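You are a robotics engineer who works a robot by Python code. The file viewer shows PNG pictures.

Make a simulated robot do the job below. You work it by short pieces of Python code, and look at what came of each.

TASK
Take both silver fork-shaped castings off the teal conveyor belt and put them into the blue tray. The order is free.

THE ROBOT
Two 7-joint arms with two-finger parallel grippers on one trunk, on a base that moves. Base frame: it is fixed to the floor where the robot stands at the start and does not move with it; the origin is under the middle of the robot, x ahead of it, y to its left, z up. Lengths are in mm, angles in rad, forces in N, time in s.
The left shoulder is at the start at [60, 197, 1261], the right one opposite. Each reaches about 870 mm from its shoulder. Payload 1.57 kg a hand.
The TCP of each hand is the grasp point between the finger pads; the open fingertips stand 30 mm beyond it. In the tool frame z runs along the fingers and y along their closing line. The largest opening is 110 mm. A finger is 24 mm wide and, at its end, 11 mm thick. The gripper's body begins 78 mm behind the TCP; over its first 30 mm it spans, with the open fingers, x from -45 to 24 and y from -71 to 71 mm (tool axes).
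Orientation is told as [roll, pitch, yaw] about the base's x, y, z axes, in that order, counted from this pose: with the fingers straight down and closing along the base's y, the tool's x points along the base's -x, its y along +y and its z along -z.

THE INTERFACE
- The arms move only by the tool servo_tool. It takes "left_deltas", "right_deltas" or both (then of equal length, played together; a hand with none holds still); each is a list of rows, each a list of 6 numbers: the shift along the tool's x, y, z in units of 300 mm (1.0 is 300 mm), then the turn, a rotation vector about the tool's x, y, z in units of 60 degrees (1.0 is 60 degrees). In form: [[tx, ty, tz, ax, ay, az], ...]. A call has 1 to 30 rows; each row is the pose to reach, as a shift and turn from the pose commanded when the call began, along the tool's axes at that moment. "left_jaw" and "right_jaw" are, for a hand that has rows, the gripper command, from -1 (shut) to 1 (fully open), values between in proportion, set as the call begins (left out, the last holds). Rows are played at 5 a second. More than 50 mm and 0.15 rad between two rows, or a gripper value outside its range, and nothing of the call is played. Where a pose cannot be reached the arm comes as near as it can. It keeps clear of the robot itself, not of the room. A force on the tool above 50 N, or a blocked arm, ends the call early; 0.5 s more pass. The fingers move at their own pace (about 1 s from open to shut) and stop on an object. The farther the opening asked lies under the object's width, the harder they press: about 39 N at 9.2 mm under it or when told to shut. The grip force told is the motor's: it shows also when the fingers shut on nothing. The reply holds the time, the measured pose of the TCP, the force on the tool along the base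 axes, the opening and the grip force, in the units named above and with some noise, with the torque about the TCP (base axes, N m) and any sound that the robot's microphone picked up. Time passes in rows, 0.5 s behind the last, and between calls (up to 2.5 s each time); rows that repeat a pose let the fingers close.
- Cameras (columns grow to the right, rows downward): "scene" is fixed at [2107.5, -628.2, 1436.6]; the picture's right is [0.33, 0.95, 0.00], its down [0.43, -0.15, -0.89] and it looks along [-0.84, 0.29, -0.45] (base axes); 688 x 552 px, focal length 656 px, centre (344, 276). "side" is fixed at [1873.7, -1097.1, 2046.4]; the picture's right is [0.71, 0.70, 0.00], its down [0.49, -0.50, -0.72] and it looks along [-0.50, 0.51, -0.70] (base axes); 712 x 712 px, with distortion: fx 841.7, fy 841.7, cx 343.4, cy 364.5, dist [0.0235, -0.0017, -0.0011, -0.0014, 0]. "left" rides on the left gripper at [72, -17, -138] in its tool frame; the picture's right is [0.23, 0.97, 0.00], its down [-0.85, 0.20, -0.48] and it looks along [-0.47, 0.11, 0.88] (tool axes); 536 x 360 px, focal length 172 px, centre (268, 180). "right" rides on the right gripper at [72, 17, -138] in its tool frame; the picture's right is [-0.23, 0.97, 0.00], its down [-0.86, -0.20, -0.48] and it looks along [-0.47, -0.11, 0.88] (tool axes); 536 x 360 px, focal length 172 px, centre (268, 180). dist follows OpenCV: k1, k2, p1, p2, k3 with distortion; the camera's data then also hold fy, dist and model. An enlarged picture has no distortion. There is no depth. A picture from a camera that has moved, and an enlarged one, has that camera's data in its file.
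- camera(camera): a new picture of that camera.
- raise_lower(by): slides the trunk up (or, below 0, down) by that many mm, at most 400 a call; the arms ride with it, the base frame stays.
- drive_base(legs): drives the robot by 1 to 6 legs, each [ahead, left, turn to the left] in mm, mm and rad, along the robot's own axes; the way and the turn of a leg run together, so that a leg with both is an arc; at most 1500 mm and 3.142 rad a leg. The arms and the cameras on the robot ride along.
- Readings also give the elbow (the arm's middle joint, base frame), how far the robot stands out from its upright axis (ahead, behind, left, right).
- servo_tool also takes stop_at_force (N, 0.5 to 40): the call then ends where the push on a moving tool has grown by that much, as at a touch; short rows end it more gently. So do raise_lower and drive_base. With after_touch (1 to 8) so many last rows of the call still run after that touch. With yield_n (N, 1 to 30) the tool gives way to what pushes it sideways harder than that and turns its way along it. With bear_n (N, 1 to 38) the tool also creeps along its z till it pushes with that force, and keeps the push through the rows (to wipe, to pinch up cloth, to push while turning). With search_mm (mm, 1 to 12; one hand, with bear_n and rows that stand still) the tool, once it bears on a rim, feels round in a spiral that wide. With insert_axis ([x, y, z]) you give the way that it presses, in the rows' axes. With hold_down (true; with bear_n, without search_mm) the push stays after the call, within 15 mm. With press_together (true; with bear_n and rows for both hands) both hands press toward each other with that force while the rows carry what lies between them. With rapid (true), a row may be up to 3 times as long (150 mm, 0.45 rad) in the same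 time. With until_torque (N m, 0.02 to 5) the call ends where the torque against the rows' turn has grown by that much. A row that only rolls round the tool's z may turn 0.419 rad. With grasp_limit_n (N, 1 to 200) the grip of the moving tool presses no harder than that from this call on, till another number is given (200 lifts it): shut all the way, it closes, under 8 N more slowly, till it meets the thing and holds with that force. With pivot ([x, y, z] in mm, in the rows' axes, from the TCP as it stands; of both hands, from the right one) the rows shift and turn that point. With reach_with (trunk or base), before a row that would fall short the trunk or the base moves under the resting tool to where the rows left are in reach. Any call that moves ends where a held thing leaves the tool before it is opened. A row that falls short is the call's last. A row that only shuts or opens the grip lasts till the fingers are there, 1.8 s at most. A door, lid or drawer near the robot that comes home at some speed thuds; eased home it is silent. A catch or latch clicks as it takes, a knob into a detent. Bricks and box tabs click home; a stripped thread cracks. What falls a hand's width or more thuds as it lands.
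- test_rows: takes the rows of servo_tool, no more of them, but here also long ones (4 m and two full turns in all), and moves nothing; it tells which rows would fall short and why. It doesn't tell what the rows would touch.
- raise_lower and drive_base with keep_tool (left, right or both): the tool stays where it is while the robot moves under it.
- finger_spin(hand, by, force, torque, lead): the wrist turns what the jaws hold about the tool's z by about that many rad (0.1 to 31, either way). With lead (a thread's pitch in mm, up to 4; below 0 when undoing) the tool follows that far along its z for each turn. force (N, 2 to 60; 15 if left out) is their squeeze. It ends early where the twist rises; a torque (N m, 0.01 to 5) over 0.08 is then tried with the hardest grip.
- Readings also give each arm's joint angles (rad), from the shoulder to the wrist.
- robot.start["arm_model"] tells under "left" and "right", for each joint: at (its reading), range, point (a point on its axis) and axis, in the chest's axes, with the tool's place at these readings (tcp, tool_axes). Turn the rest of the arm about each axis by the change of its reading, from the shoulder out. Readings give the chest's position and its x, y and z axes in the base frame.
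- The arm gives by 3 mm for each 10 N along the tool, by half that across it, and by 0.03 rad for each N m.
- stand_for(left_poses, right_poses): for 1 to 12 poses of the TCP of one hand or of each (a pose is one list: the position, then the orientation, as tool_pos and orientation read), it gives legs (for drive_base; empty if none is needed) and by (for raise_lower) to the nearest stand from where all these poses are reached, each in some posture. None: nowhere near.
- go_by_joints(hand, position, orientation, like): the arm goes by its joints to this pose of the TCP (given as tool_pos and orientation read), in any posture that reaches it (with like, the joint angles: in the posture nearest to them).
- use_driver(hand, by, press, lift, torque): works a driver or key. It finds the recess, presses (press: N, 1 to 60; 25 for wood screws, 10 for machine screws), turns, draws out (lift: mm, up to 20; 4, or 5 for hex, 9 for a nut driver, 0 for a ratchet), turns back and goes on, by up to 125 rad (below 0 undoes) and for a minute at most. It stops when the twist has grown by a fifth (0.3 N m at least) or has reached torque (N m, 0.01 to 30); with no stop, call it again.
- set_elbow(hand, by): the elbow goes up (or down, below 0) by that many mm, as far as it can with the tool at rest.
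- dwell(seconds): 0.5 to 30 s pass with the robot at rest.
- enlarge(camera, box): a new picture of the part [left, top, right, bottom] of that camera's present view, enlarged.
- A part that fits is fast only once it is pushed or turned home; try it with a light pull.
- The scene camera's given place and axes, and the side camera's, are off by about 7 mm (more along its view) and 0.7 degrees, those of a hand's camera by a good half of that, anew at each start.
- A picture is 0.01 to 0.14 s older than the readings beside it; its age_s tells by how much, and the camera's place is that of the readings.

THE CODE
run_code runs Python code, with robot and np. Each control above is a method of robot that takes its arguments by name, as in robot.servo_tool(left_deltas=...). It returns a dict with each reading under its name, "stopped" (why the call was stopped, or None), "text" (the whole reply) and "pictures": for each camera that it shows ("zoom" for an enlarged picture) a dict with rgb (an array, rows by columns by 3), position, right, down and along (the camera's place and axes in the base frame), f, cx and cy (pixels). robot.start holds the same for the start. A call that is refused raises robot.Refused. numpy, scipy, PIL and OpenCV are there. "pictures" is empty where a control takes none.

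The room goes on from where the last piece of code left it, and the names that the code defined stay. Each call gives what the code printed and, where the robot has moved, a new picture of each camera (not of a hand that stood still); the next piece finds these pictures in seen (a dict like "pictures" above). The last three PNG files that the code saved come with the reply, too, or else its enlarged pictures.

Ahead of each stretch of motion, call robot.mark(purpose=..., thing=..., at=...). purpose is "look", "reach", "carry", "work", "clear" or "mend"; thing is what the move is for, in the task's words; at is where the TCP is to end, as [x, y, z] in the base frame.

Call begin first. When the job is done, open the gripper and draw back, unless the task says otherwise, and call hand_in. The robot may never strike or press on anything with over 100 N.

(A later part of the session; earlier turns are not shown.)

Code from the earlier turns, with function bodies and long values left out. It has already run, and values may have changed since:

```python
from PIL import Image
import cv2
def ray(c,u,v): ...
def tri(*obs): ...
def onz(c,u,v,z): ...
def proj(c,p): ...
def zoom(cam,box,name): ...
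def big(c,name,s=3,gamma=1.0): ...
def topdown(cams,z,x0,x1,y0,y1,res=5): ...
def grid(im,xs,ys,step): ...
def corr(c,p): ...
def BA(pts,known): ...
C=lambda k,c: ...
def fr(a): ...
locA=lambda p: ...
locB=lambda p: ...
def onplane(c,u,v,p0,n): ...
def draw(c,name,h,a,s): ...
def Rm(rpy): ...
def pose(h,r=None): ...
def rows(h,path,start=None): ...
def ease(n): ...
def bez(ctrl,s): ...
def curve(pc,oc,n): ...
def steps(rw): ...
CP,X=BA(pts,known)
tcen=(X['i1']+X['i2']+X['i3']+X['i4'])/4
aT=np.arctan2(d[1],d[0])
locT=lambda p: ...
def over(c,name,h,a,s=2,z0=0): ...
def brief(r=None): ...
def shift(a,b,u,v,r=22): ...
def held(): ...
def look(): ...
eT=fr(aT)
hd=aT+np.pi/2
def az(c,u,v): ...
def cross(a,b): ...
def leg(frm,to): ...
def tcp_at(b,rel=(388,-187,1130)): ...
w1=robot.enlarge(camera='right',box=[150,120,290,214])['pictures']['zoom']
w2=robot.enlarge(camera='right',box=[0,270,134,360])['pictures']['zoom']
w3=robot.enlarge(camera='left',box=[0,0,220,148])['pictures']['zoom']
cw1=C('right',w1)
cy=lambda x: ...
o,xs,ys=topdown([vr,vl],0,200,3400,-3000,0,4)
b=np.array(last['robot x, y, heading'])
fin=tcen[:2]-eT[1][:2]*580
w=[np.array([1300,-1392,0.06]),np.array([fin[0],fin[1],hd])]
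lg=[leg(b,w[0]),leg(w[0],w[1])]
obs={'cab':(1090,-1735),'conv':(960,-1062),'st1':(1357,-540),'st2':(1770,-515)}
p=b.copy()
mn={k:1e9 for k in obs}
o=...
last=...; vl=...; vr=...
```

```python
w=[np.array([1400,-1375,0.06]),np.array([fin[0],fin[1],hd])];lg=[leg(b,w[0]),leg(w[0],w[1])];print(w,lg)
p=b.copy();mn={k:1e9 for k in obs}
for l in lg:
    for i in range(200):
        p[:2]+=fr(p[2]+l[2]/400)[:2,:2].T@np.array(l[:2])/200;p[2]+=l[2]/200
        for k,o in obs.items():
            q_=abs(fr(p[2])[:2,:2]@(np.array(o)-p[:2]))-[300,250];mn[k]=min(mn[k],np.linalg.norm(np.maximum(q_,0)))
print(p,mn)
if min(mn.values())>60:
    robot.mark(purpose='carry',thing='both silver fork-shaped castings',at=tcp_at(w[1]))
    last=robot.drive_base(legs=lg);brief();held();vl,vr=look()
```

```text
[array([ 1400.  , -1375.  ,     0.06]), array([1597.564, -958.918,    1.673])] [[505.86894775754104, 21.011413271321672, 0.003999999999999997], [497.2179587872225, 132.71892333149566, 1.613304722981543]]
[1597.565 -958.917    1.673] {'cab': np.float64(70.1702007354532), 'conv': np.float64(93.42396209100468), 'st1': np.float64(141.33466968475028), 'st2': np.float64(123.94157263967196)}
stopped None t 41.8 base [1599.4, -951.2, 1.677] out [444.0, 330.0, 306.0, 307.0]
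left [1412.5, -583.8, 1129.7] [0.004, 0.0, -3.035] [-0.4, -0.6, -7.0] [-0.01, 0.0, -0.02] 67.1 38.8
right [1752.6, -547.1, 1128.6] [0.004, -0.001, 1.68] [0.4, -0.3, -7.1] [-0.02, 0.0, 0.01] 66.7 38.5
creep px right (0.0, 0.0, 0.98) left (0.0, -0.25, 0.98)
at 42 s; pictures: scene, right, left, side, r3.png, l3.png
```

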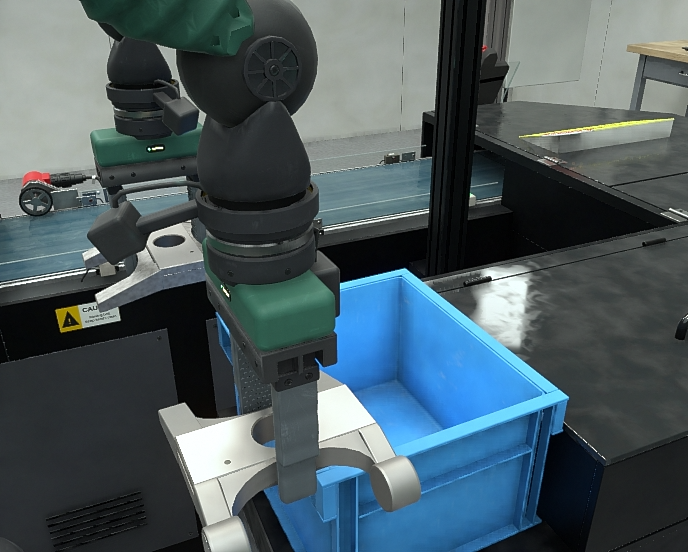

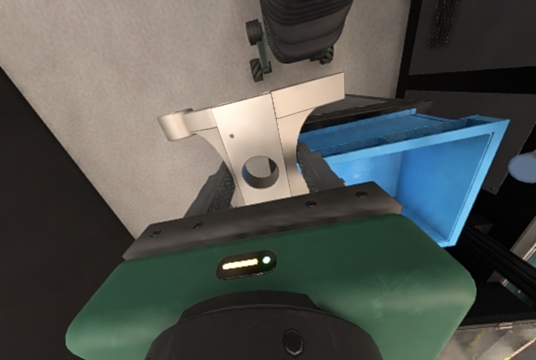

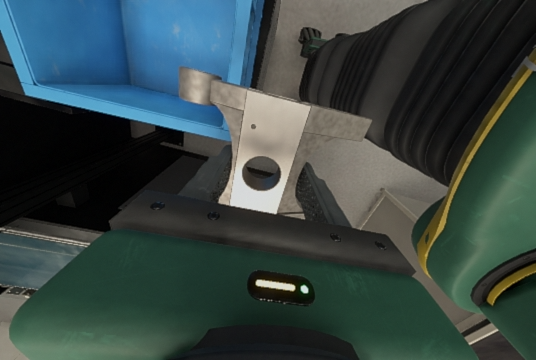

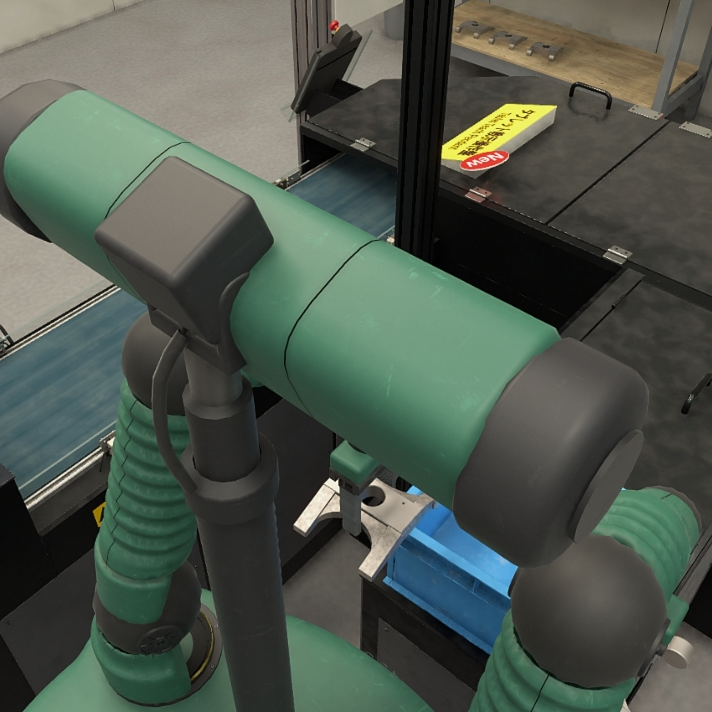

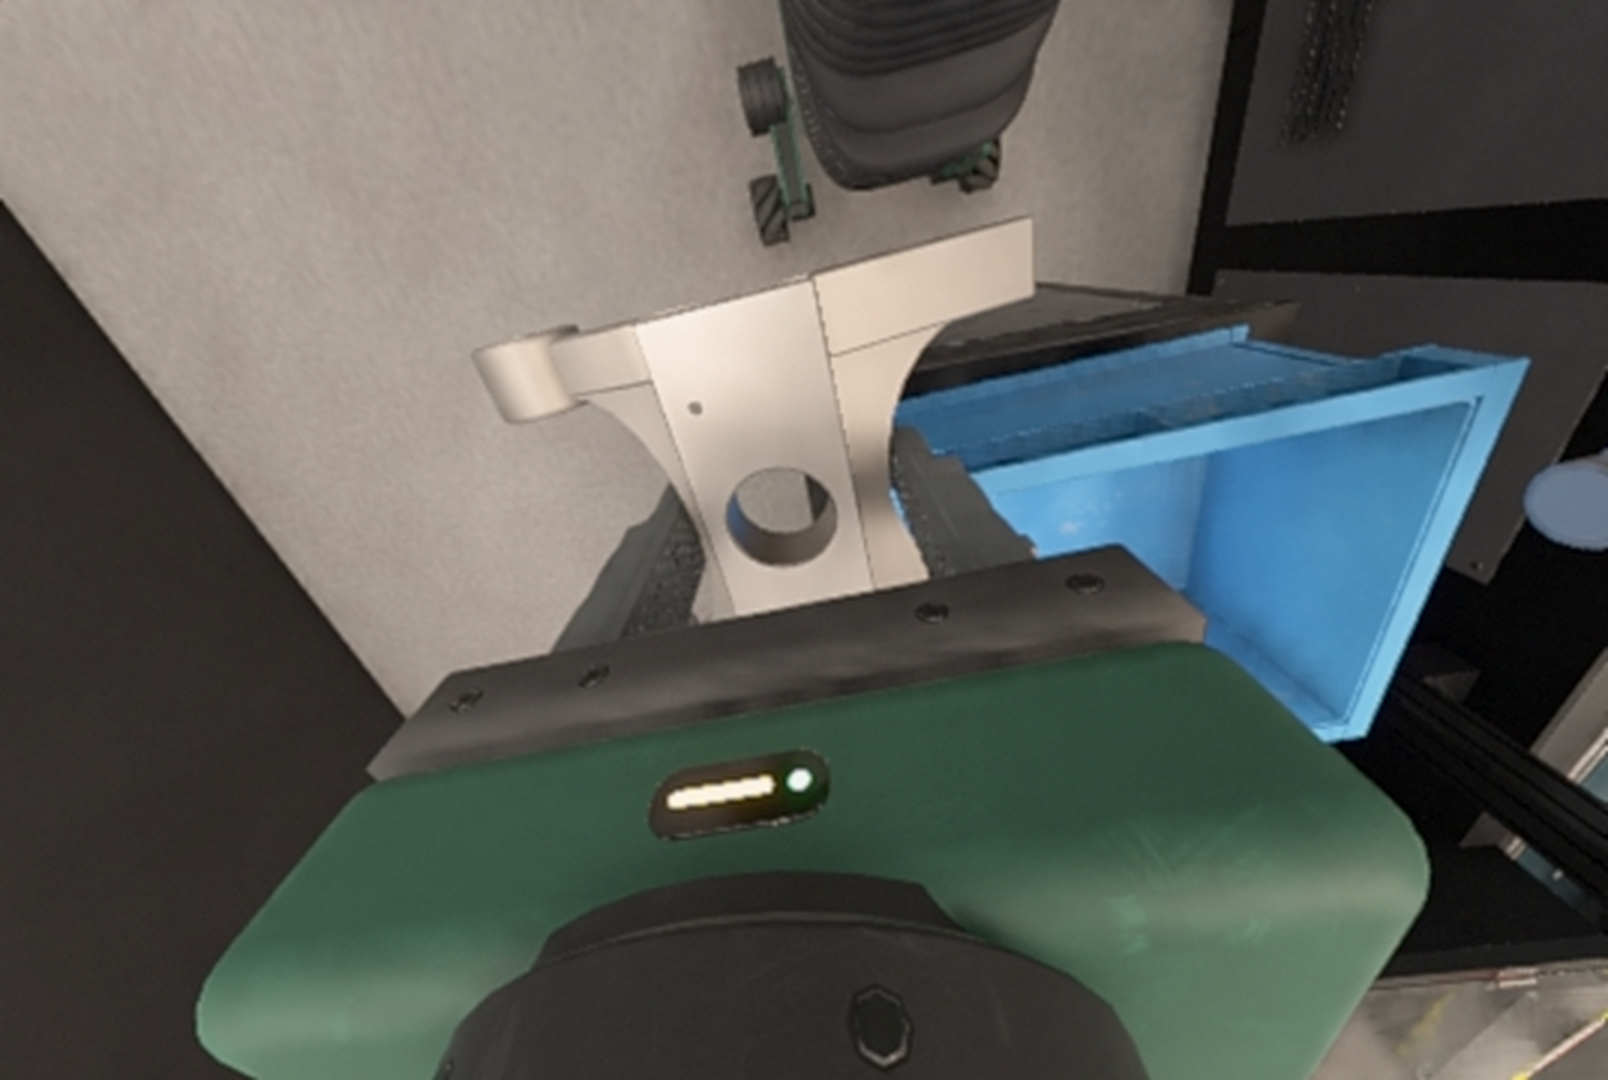

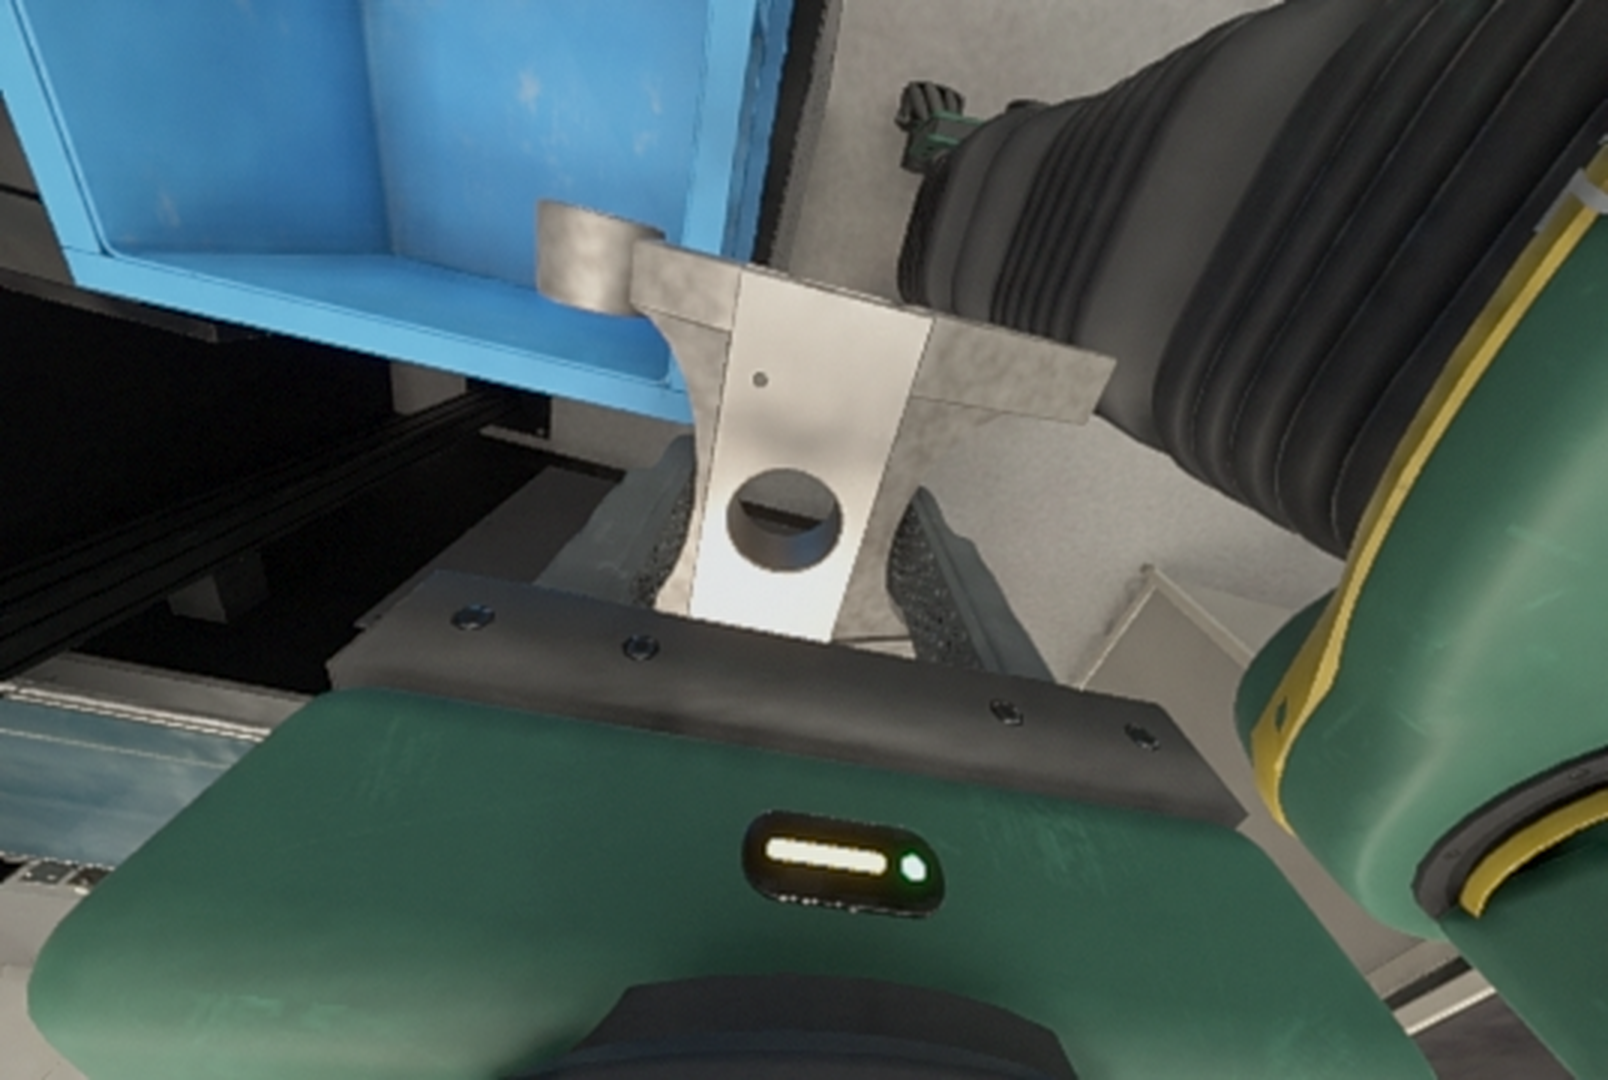

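```python
print('left t1',onz(vl,75/3,287/3,1019.5),X['t1'],'i1',onz(vl,104/3,255/3,1019),X['i1'],'i2',onz(vl,671/3,388/3,1019),X['i2'])
print('right t2',onz(vr,1530/3,359/3,1019.5),X['t2'],'t1',onz(vr,1367/3,736/3,1019.5),'i2',onz(vr,1482/3,397/3,1019))
def intool(c,hand,r):
    p,o=pose(hand,r);R=Rm(o);d=dict(c);d['position']=R.T@(c['position']-p)
    for k in('right','down','along'):d[k]=R.T@c[k]
    return d
ga=robot.enlarge(camera='right',box=[140,55,370,209])['pictures']['zoom'];gb=robot.enlarge(camera='left',box=[160,55,390,209])['pictures']['zoom']
ta=intool(C('right',ga),'right',last);tb=intool(C('left',gb),'left',last)
print('A in tool',[onz(ta,u/2,v/2,0) for u,v in[(562,549),(428,378),(332,250),(611,179),(492,701),(705,660)]],[onz(ta,u/2,v/2,24) for u,v in [(951,82),(954,204)]])
print('B in tool',[onz(tb,u/2,v/2,0) for u,v in[(474,554),(435,335),(406,163),(706,238),(323,700),(551,719)]],[onz(tb,u/2,v/2,24) for u,v in [(990,302),(938,404)]])
print('boss A',[onz(ta,u/2,v/2,5) for u,v in[(82,292),(133,400)]],'boss B',[onz(tb,u/2,v/2,5) for u,v in[(90,55),(92,198)]])
s5=zoom('scene',[145,330,425,552],'s5');s6=zoom('scene',[80,200,230,320],'s6');s7=zoom('side',[285,440,445,600],'s7')
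```

```text
left t1 [1366.1 -265.7 1019.5] [1366.641 -264.586 1019.451] i1 [1384.1 -280.5 1019. ] [1382.414 -277.837 1018.975] i2 [1409.1 -518.3 1019. ] [1406.553 -515.659 1018.54 ]
right t2 [1396.6 -535.7 1019.5] [1394.227 -532.504 1019.92 ] t1 [1365.2 -266.8 1019.5] i2 [1409.8 -518.8 1019. ]
A in tool [array([ 1.5, -3.7,  0. ]), array([ 40.1, -18.9,   0. ]), array([ 63.9, -27.7,   0. ]), array([64. , 19.8,  0. ]), array([-31.6, -28. ,   0. ]), array([-31.6,  20. ,   0. ])] [array([64.7, 83. , 24. ]), array([44.4, 83.4, 24. ])]
B in tool [array([ 2. , -6.3,  0. ]), array([ 40.6, -21.4,   0. ]), array([ 64.8, -30.5,   0. ]), array([65.3, 17.7,  0. ]), array([-39.4, -30.3,   0. ]), array([-33.1,  18.3,   0. ])] [array([66.2, 80.9, 24. ]), array([45.6, 80.7, 24. ])]
boss A [array([ 66.9, -74.3,   5. ]), array([ 47.4, -75. ,   5. ])] boss B [array([ 67.9, -79.6,   5. ]), array([ 48. , -79.5,   5. ])]
at 42 s; pictures: s5.png, s6.png, s7.png
```

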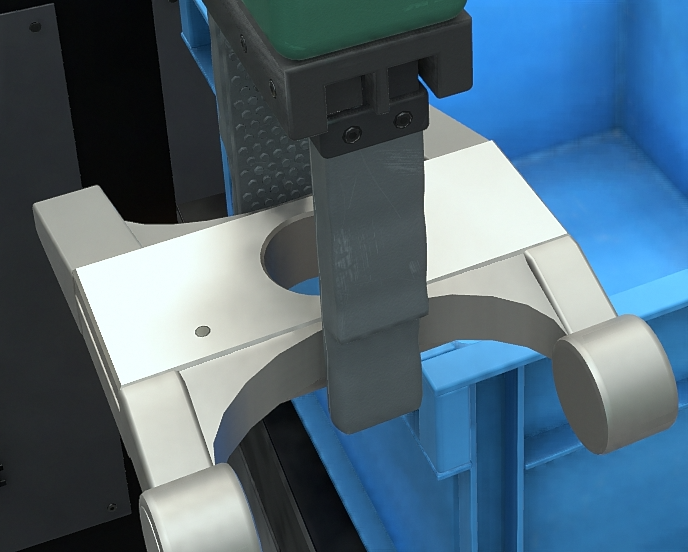

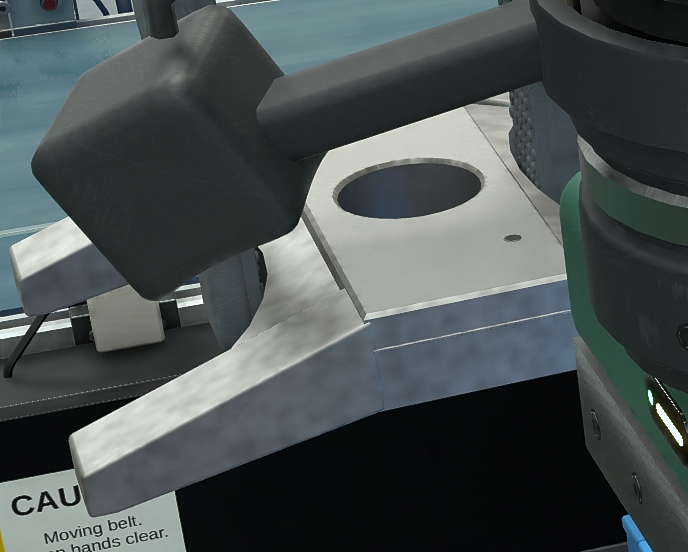

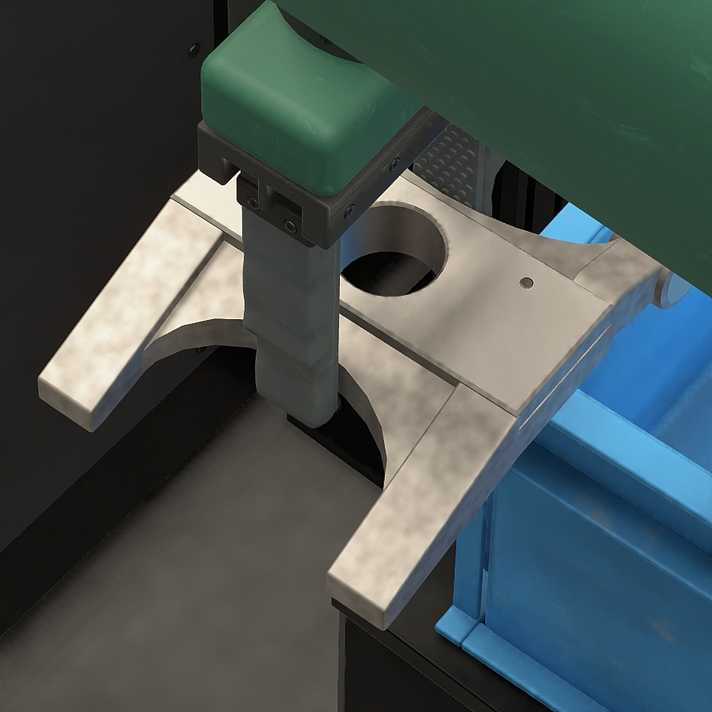

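```python
T0=tcen*[1,1,0]+[0.3,-1,0]
pL=T0+eT[0]*-70;yL=aT-np.pi
pl,ol=pose('left')
RL=rows('left',curve([pl,pL+[0,0,1130],pL+[0,0,1068]],[ol,[0,0,yL]],12));print(steps(RL))
t=robot.test_rows(left_deltas=RL+rows('left',[(pL+[0,0,880],[0,0,yL])]))['text'];print(t)
def overT(c,name,s=2,T=None,extra=[]):
    T=T0 if T is None else T
    im=cv2.resize(c['rgb'],None,fx=s,fy=s,interpolation=cv2.INTER_CUBIC)
    for (a,b_,z) in [(159,134.5,1019.4),(140.5,116,1019),(140.5,116,849)]:
        cs=np.array([(-a,-b_),(a,-b_),(a,b_),(-a,b_),(-a,-b_)])
        for p,q in zip(cs,cs[1:]):
            for t in np.linspace(0,1,12):
                w=T+eT.T@[*(p+(q-p)*t),z]
                if (w-c['position'])@c['along']>5:
                    u,v=proj(c,w)*s;cv2.circle(im,(int(u),int(v)),2,(255,0,0),-1)
    for w in extra:
        u,v=proj(c,w)*s;cv2.circle(im,(int(u),int(v)),2,(0,160,0),-1)
    Image.fromarray(im).save(name+'.png')
if t.startswith('every'):
    robot.mark(purpose='carry',thing='first silver fork-shaped casting, into the blue tray',at=list(pL+[0,0,885]))
    last=robot.servo_tool(left_deltas=RL);brief();held();print(locT(pose('left')[0]))
    vl=C('left',robot.camera(camera='left')['pictures']['left']);overT(vl,'o1',3)
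    s8=robot.enlarge(camera='scene',box=[205,200,505,440])['pictures']['zoom'];overT(C('scene',s8),'o2',2)
```

```text
(np.float64(24.8), np.float64(0.001))
every row is in reach
stopped None t 44.7 base [1599.4, -951.2, 1.677] out [630.0, 330.0, 306.0, 307.0]
left [1470.5, -392.1, 1069.6] [0.004, 0.0, -3.035] [-0.5, 0.7, -7.1] [-0.01, -0.02, -0.02] 67.1 39.2
right [1753.2, -548.4, 1129.7] [0.005, -0.001, 1.68] [-0.7, 0.1, -7.9] [-0.01, 0.04, 0.03] 66.7 39.0
creep px right (0.0, 0.0, 0.98) left (0.0, -0.25, 0.98)
[ -68.4   -3.2 1069.6]
at 45 s; pictures: scene, left, side, o1.png, o2.png
```

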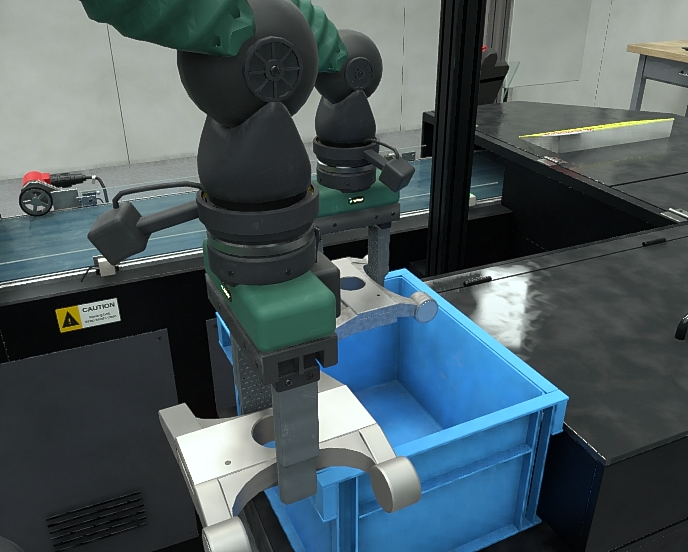

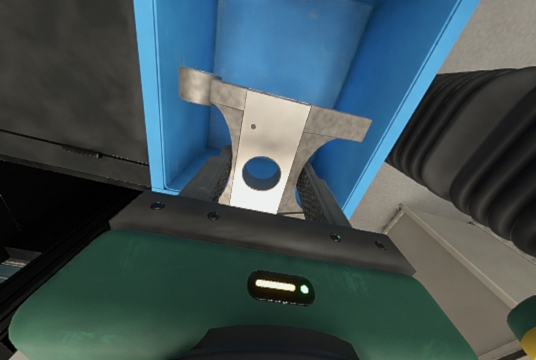

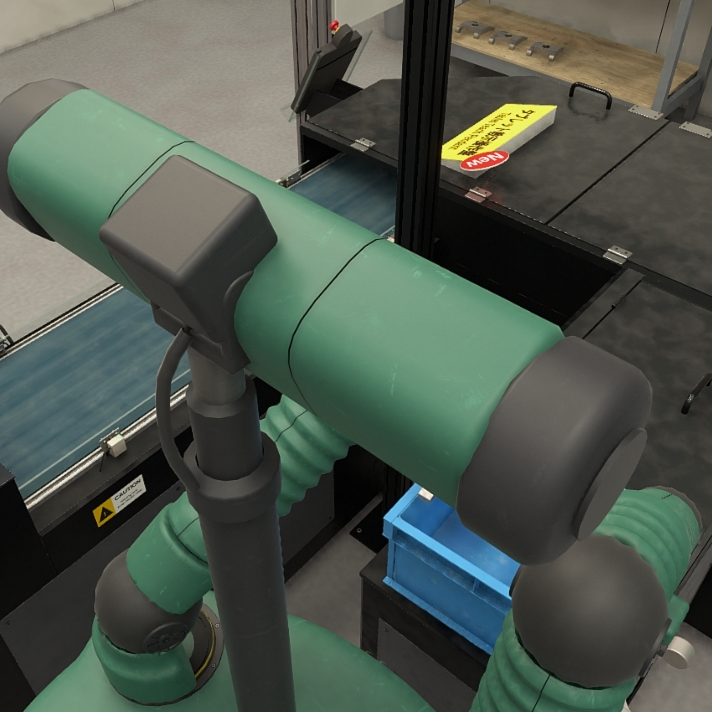

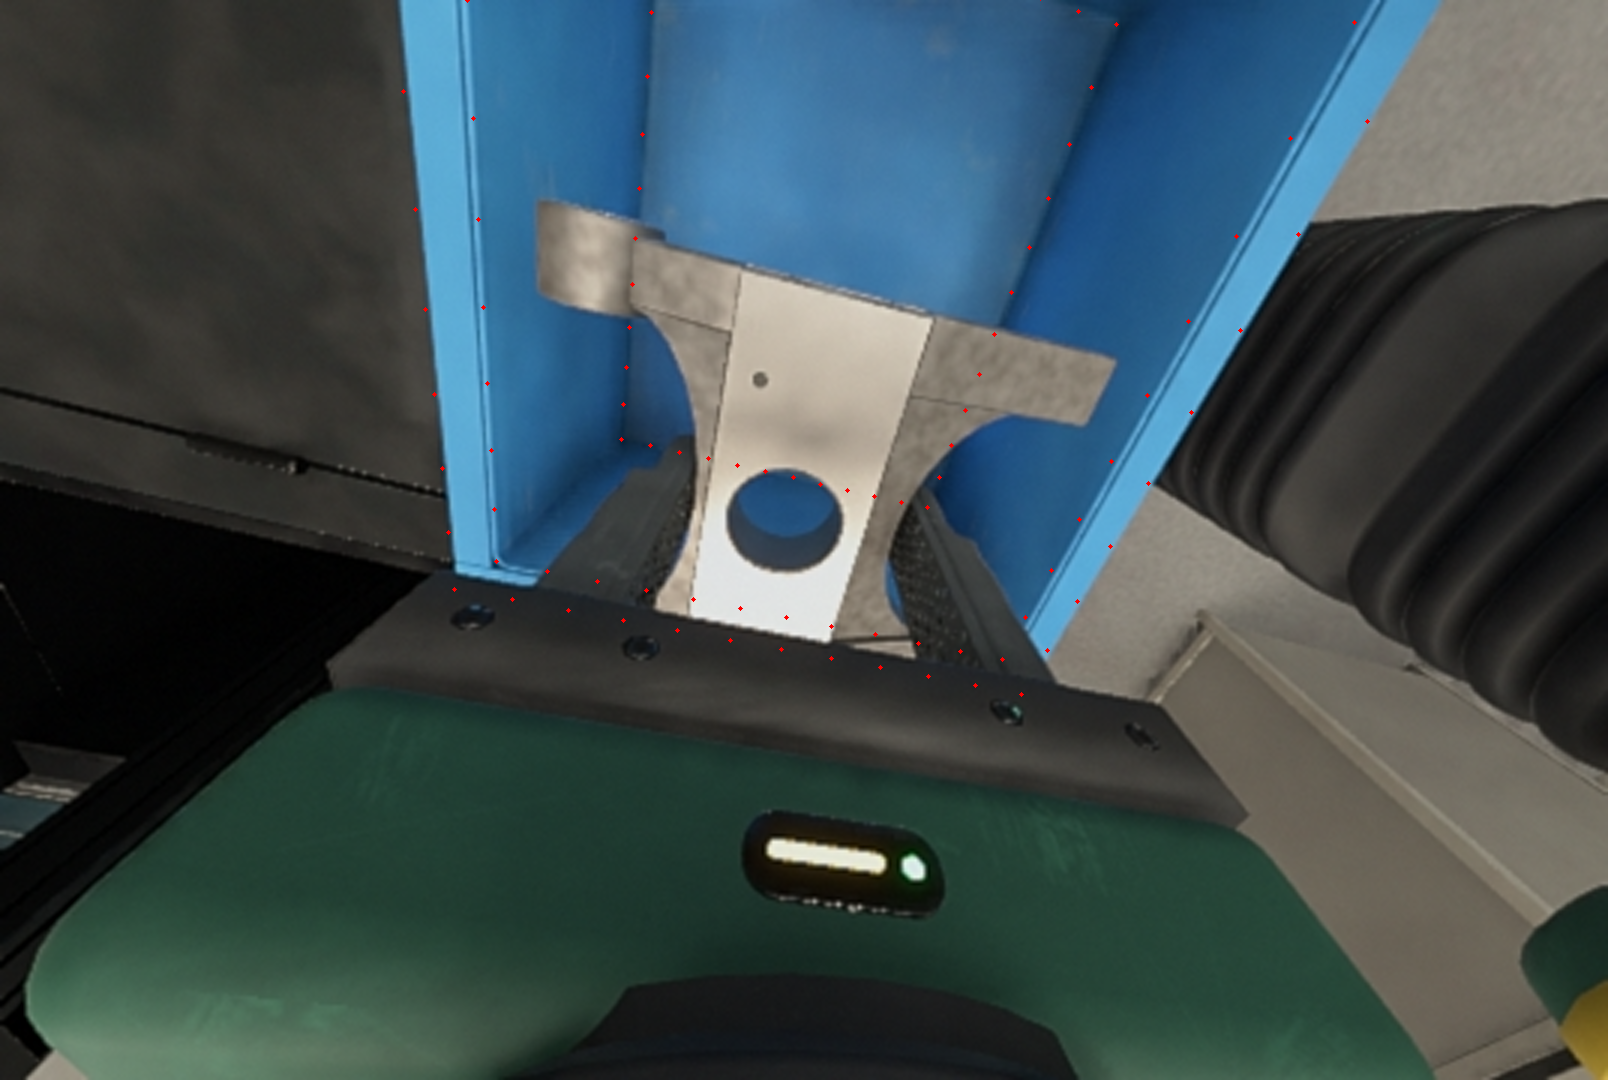

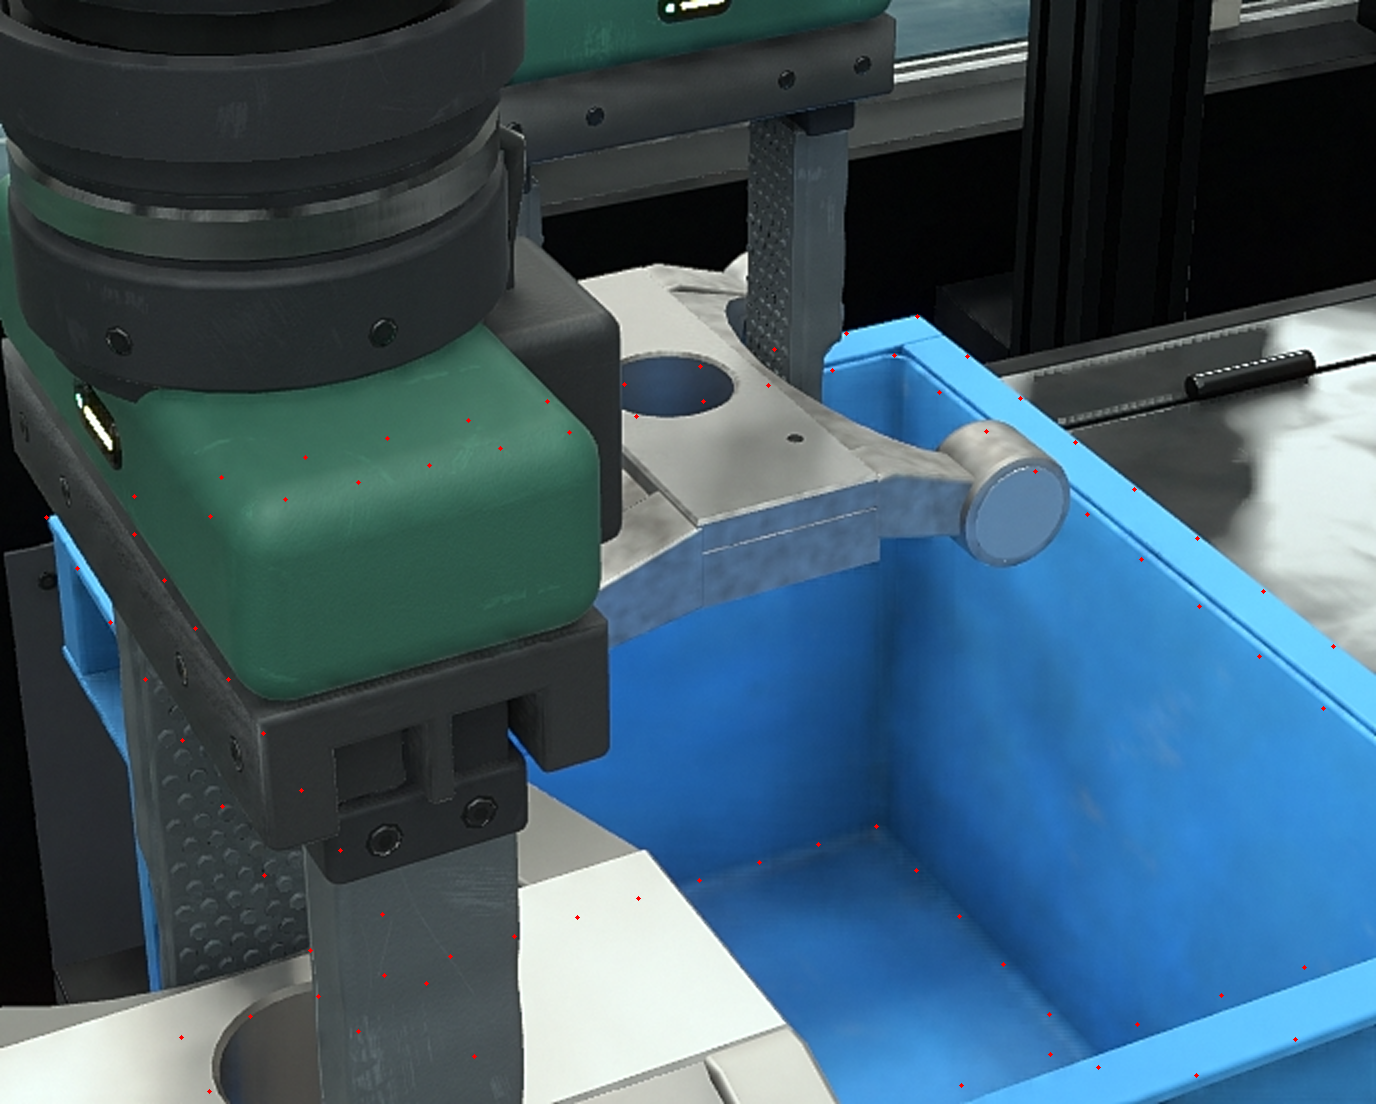

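```python
pl,ol=pose('left');tg=pl*[1,1,0]+eT[0]*-0.8
robot.mark(purpose='carry',thing='first silver fork-shaped casting, into the blue tray',at=list(tg+[0,0,885]))
RL=rows('left',curve([pl,tg+[0,0,895]],[ol,[0.002,0,yL+0.002]],12));print(steps(RL))
last=robot.servo_tool(left_deltas=RL);brief();print(locT(pose('left')[0]))
f=np.array(last['left_wrist_force'])
if last['stopped'] is None and np.linalg.norm(f-[0,0,-7.2])<3:
    pl,ol=pose('left')
    last=robot.servo_tool(left_deltas=rows('left',[(pl-[0,0,d],ol) for d in (4,7,9.5,12,14,16)]),stop_at_force=4);brief();print(locT(pose('left')[0]))
vl=C('left',robot.camera(camera='left')['pictures']['left']);overT(vl,'o1',3)
```

```text
(np.float64(19.1), np.float64(0.0))
stopped None t 48.2 base [1599.4, -951.2, 1.677] out [631.0, 330.0, 306.0, 307.0]
left [1469.1, -389.3, 896.2] [0.0, 0.003, -3.044] [0.7, -0.1, -7.8] [-0.03, 0.05, -0.02] 67.1 38.8
right [1753.2, -548.3, 1129.6] [0.005, -0.001, 1.68] [1.0, 0.0, -7.1] [-0.03, 0.05, -0.02] 66.7 39.3
[-69.5  -0.2 896.2]
stopped stopped in row 6 (left hand): the force on the tool changed by as much as was asked; the commanded pose now lies on the row's line, as far along as the tool got t 50.2 base [1599.4, -951.3, 1.677] out [631.0, 330.0, 306.0, 307.0]
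left [1469.4, -391.0, 880.8] [0.003, 0.002, -3.044] [0.9, -0.2, -5.7] [-0.21, -0.01, -0.01] 67.1 39.1
right [1753.3, -548.4, 1129.6] [0.005, -0.001, 1.68] [-0.2, 0.3, -7.4] [0.0, 0.05, 0.01] 66.7 39.2
[-69.4  -1.9 880.8]
at 50 s; pictures: scene, left, side, o1.png
```

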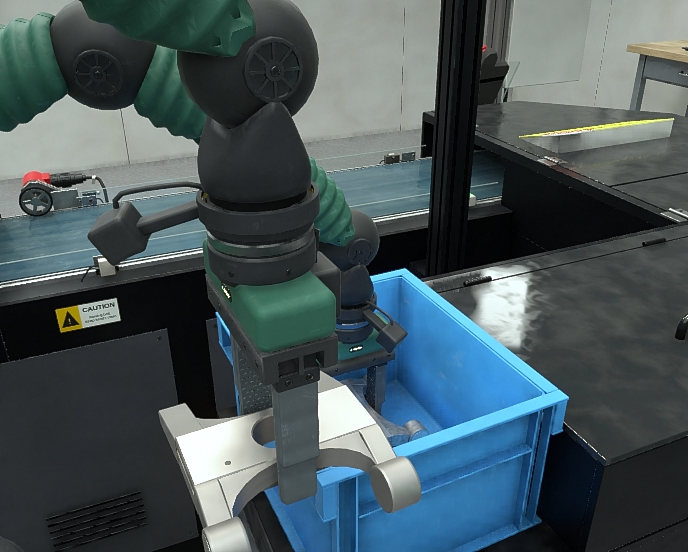

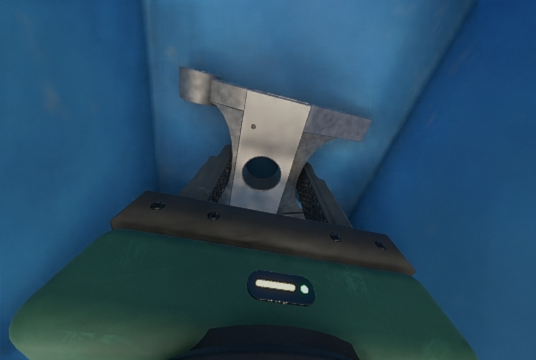

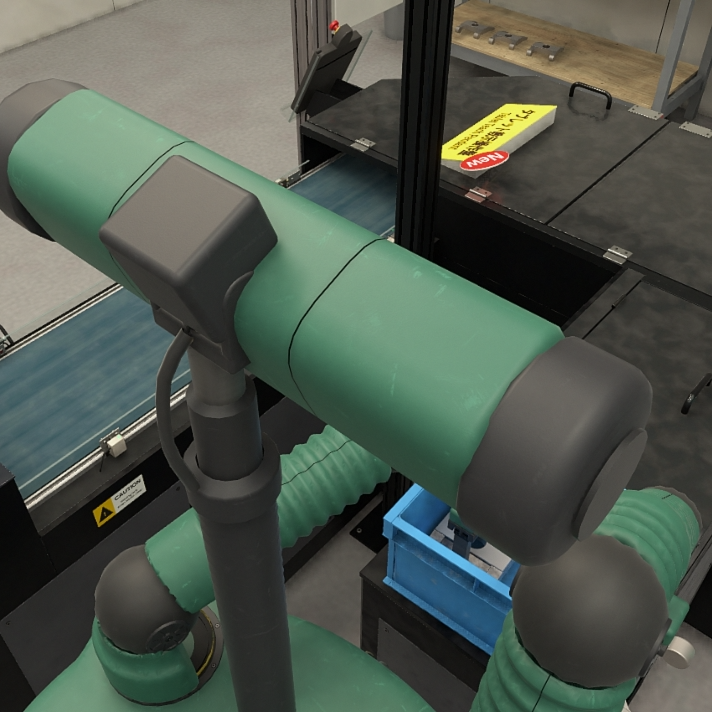

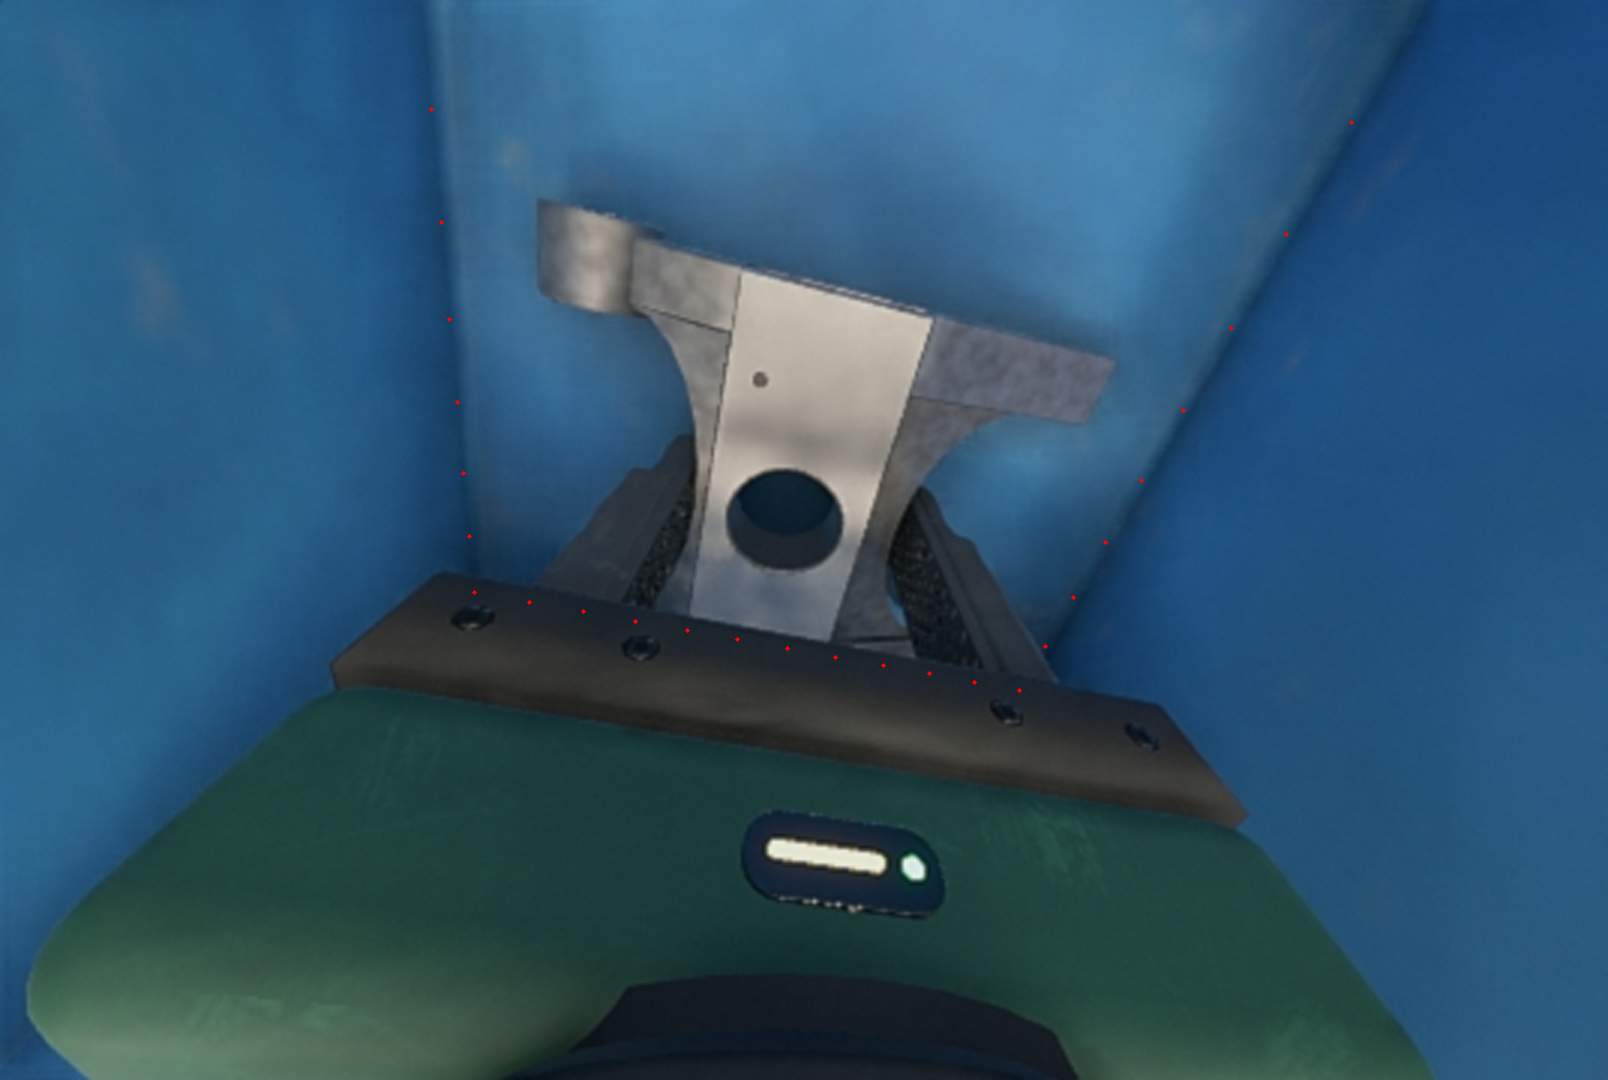

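```python
homeL=np.array([1400.,-585,1130])
robot.mark(purpose='clear',thing='first silver fork-shaped casting, in the blue tray',at=list(homeL))
last=robot.servo_tool(left_deltas=[[0,0,0.7/300,0,0,0]]*2,left_jaw=0.62);brief()
if last['left_gripper_width']>80:
    pl,ol=pose('left')
    up=[pl,pl+[0,0,170],pl+[0,0,250]+eT[0]*5,pl+[0,0,270],homeL]
    pth=curve(up,[ol,ol],14);print([tuple(locT(p).round()) for p,o in pth])
    ok=all(p[2]>1075 or (abs(locT(p)[1])<25 and locT(p)[0]>-85) for p,o in pth);RL=rows('left',pth);print(ok,steps(RL))
    if ok:
        last=robot.servo_tool(left_deltas=RL);brief()
        if last['stopped'] is None:
            pR=T0+eT[0]*70.5;yR=aT
            pr,orr=pose('right')
            RR=rows('right',curve([pr,pR+[0,0,1130],pR+[0,0,1068]],[orr,[0,0,yR]],18));print(steps(RR))
            t=robot.test_rows(right_deltas=RR+rows('right',[(pR+[0,0,878],[0,0,yR])]))['text'];print(t)
            if t.startswith('every'):
                robot.mark(purpose='carry',thing='second silver fork-shaped casting, into the blue tray',at=list(pR+[0,0,881]))
                last=robot.servo_tool(right_deltas=RR);brief();print(locT(pose('right')[0]))
vr=C('right',robot.camera(camera='right')['pictures']['right']);overT(vr,'o1',3)
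s8=robot.enlarge(camera='scene',box=[205,200,585,504])['pictures']['zoom'];overT(C('scene',s8),'o2',2)
r9=robot.enlarge(camera='right',box=[150,0,370,148])['pictures']['zoom'];overT(C('right',r9),'o3',2)
```

```text
stopped None t 50.9 base [1599.4, -951.3, 1.677] out [634.0, 330.0, 306.0, 307.0]
left [1469.2, -391.3, 880.3] [-0.004, 0.004, -3.044] [0.6, -0.2, 0.1] [0.03, -0.01, -0.04] 88.7 0.0
right [1753.4, -548.8, 1129.7] [0.005, -0.003, 1.68] [0.1, 0.6, -8.4] [-0.03, 0.06, 0.0] 66.7 38.6
[(np.float64(-70.0), np.float64(-2.0), np.float64(895.0)), (np.float64(-70.0), np.float64(-2.0), np.float64(917.0)), (np.float64(-69.0), np.float64(-2.0), np.float64(945.0)), (np.float64(-69.0), np.float64(-2.0), np.float64(978.0)), (np.float64(-69.0), np.float64(-3.0), np.float64(1015.0)), (np.float64(-69.0), np.float64(-5.0), np.float64(1054.0)), (np.float64(-72.0), np.float64(-12.0), np.float64(1093.0)), (np.float64(-83.0), np.float64(-34.0), np.float64(1124.0)), (np.float64(-100.0), np.float64(-67.0), np.float64(1135.0)), (np.float64(-116.0), np.float64(-100.0), np.float64(1136.0)), (np.float64(-130.0), np.float64(-130.0), np.float64(1135.0)), (np.float64(-142.0), np.float64(-155.0), np.float64(1133.0)), (np.float64(-152.0), np.float64(-175.0), np.float64(1131.0)), (np.float64(-158.0), np.float64(-188.0), np.float64(1130.0))]
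True (np.float64(40.2), np.float64(0.0))
stopped None t 54.3 base [1599.4, -951.3, 1.677] out [449.0, 331.0, 306.0, 307.0]
left [1401.9, -584.4, 1130.0] [-0.004, 0.005, -3.042] [0.0, 0.6, -0.2] [0.0, 0.01, 0.01] 88.7 0.0
right [1752.9, -548.8, 1129.9] [0.005, -0.003, 1.68] [-0.9, 0.1, -7.5] [-0.03, 0.1, -0.01] 66.7 39.1
(np.float64(18.2), np.float64(0.116))
every row is in reach
stopped None t 58.4 base [1599.4, -951.2, 1.677] out [631.0, 330.0, 306.0, 307.0]
left [1400.6, -584.0, 1130.5] [-0.002, 0.005, -3.044] [0.8, -0.4, 0.0] [0.02, -0.03, -0.02] 88.7 0.1
right [1606.6, -374.8, 1068.2] [0.003, -0.001, 0.107] [-0.6, -0.5, -7.1] [0.03, 0.04, 0.02] 66.7 38.5
[  68.8    0.1 1068.2]
at 58 s; pictures: scene, right, left, side, o1.png, o2.png, o3.png
```

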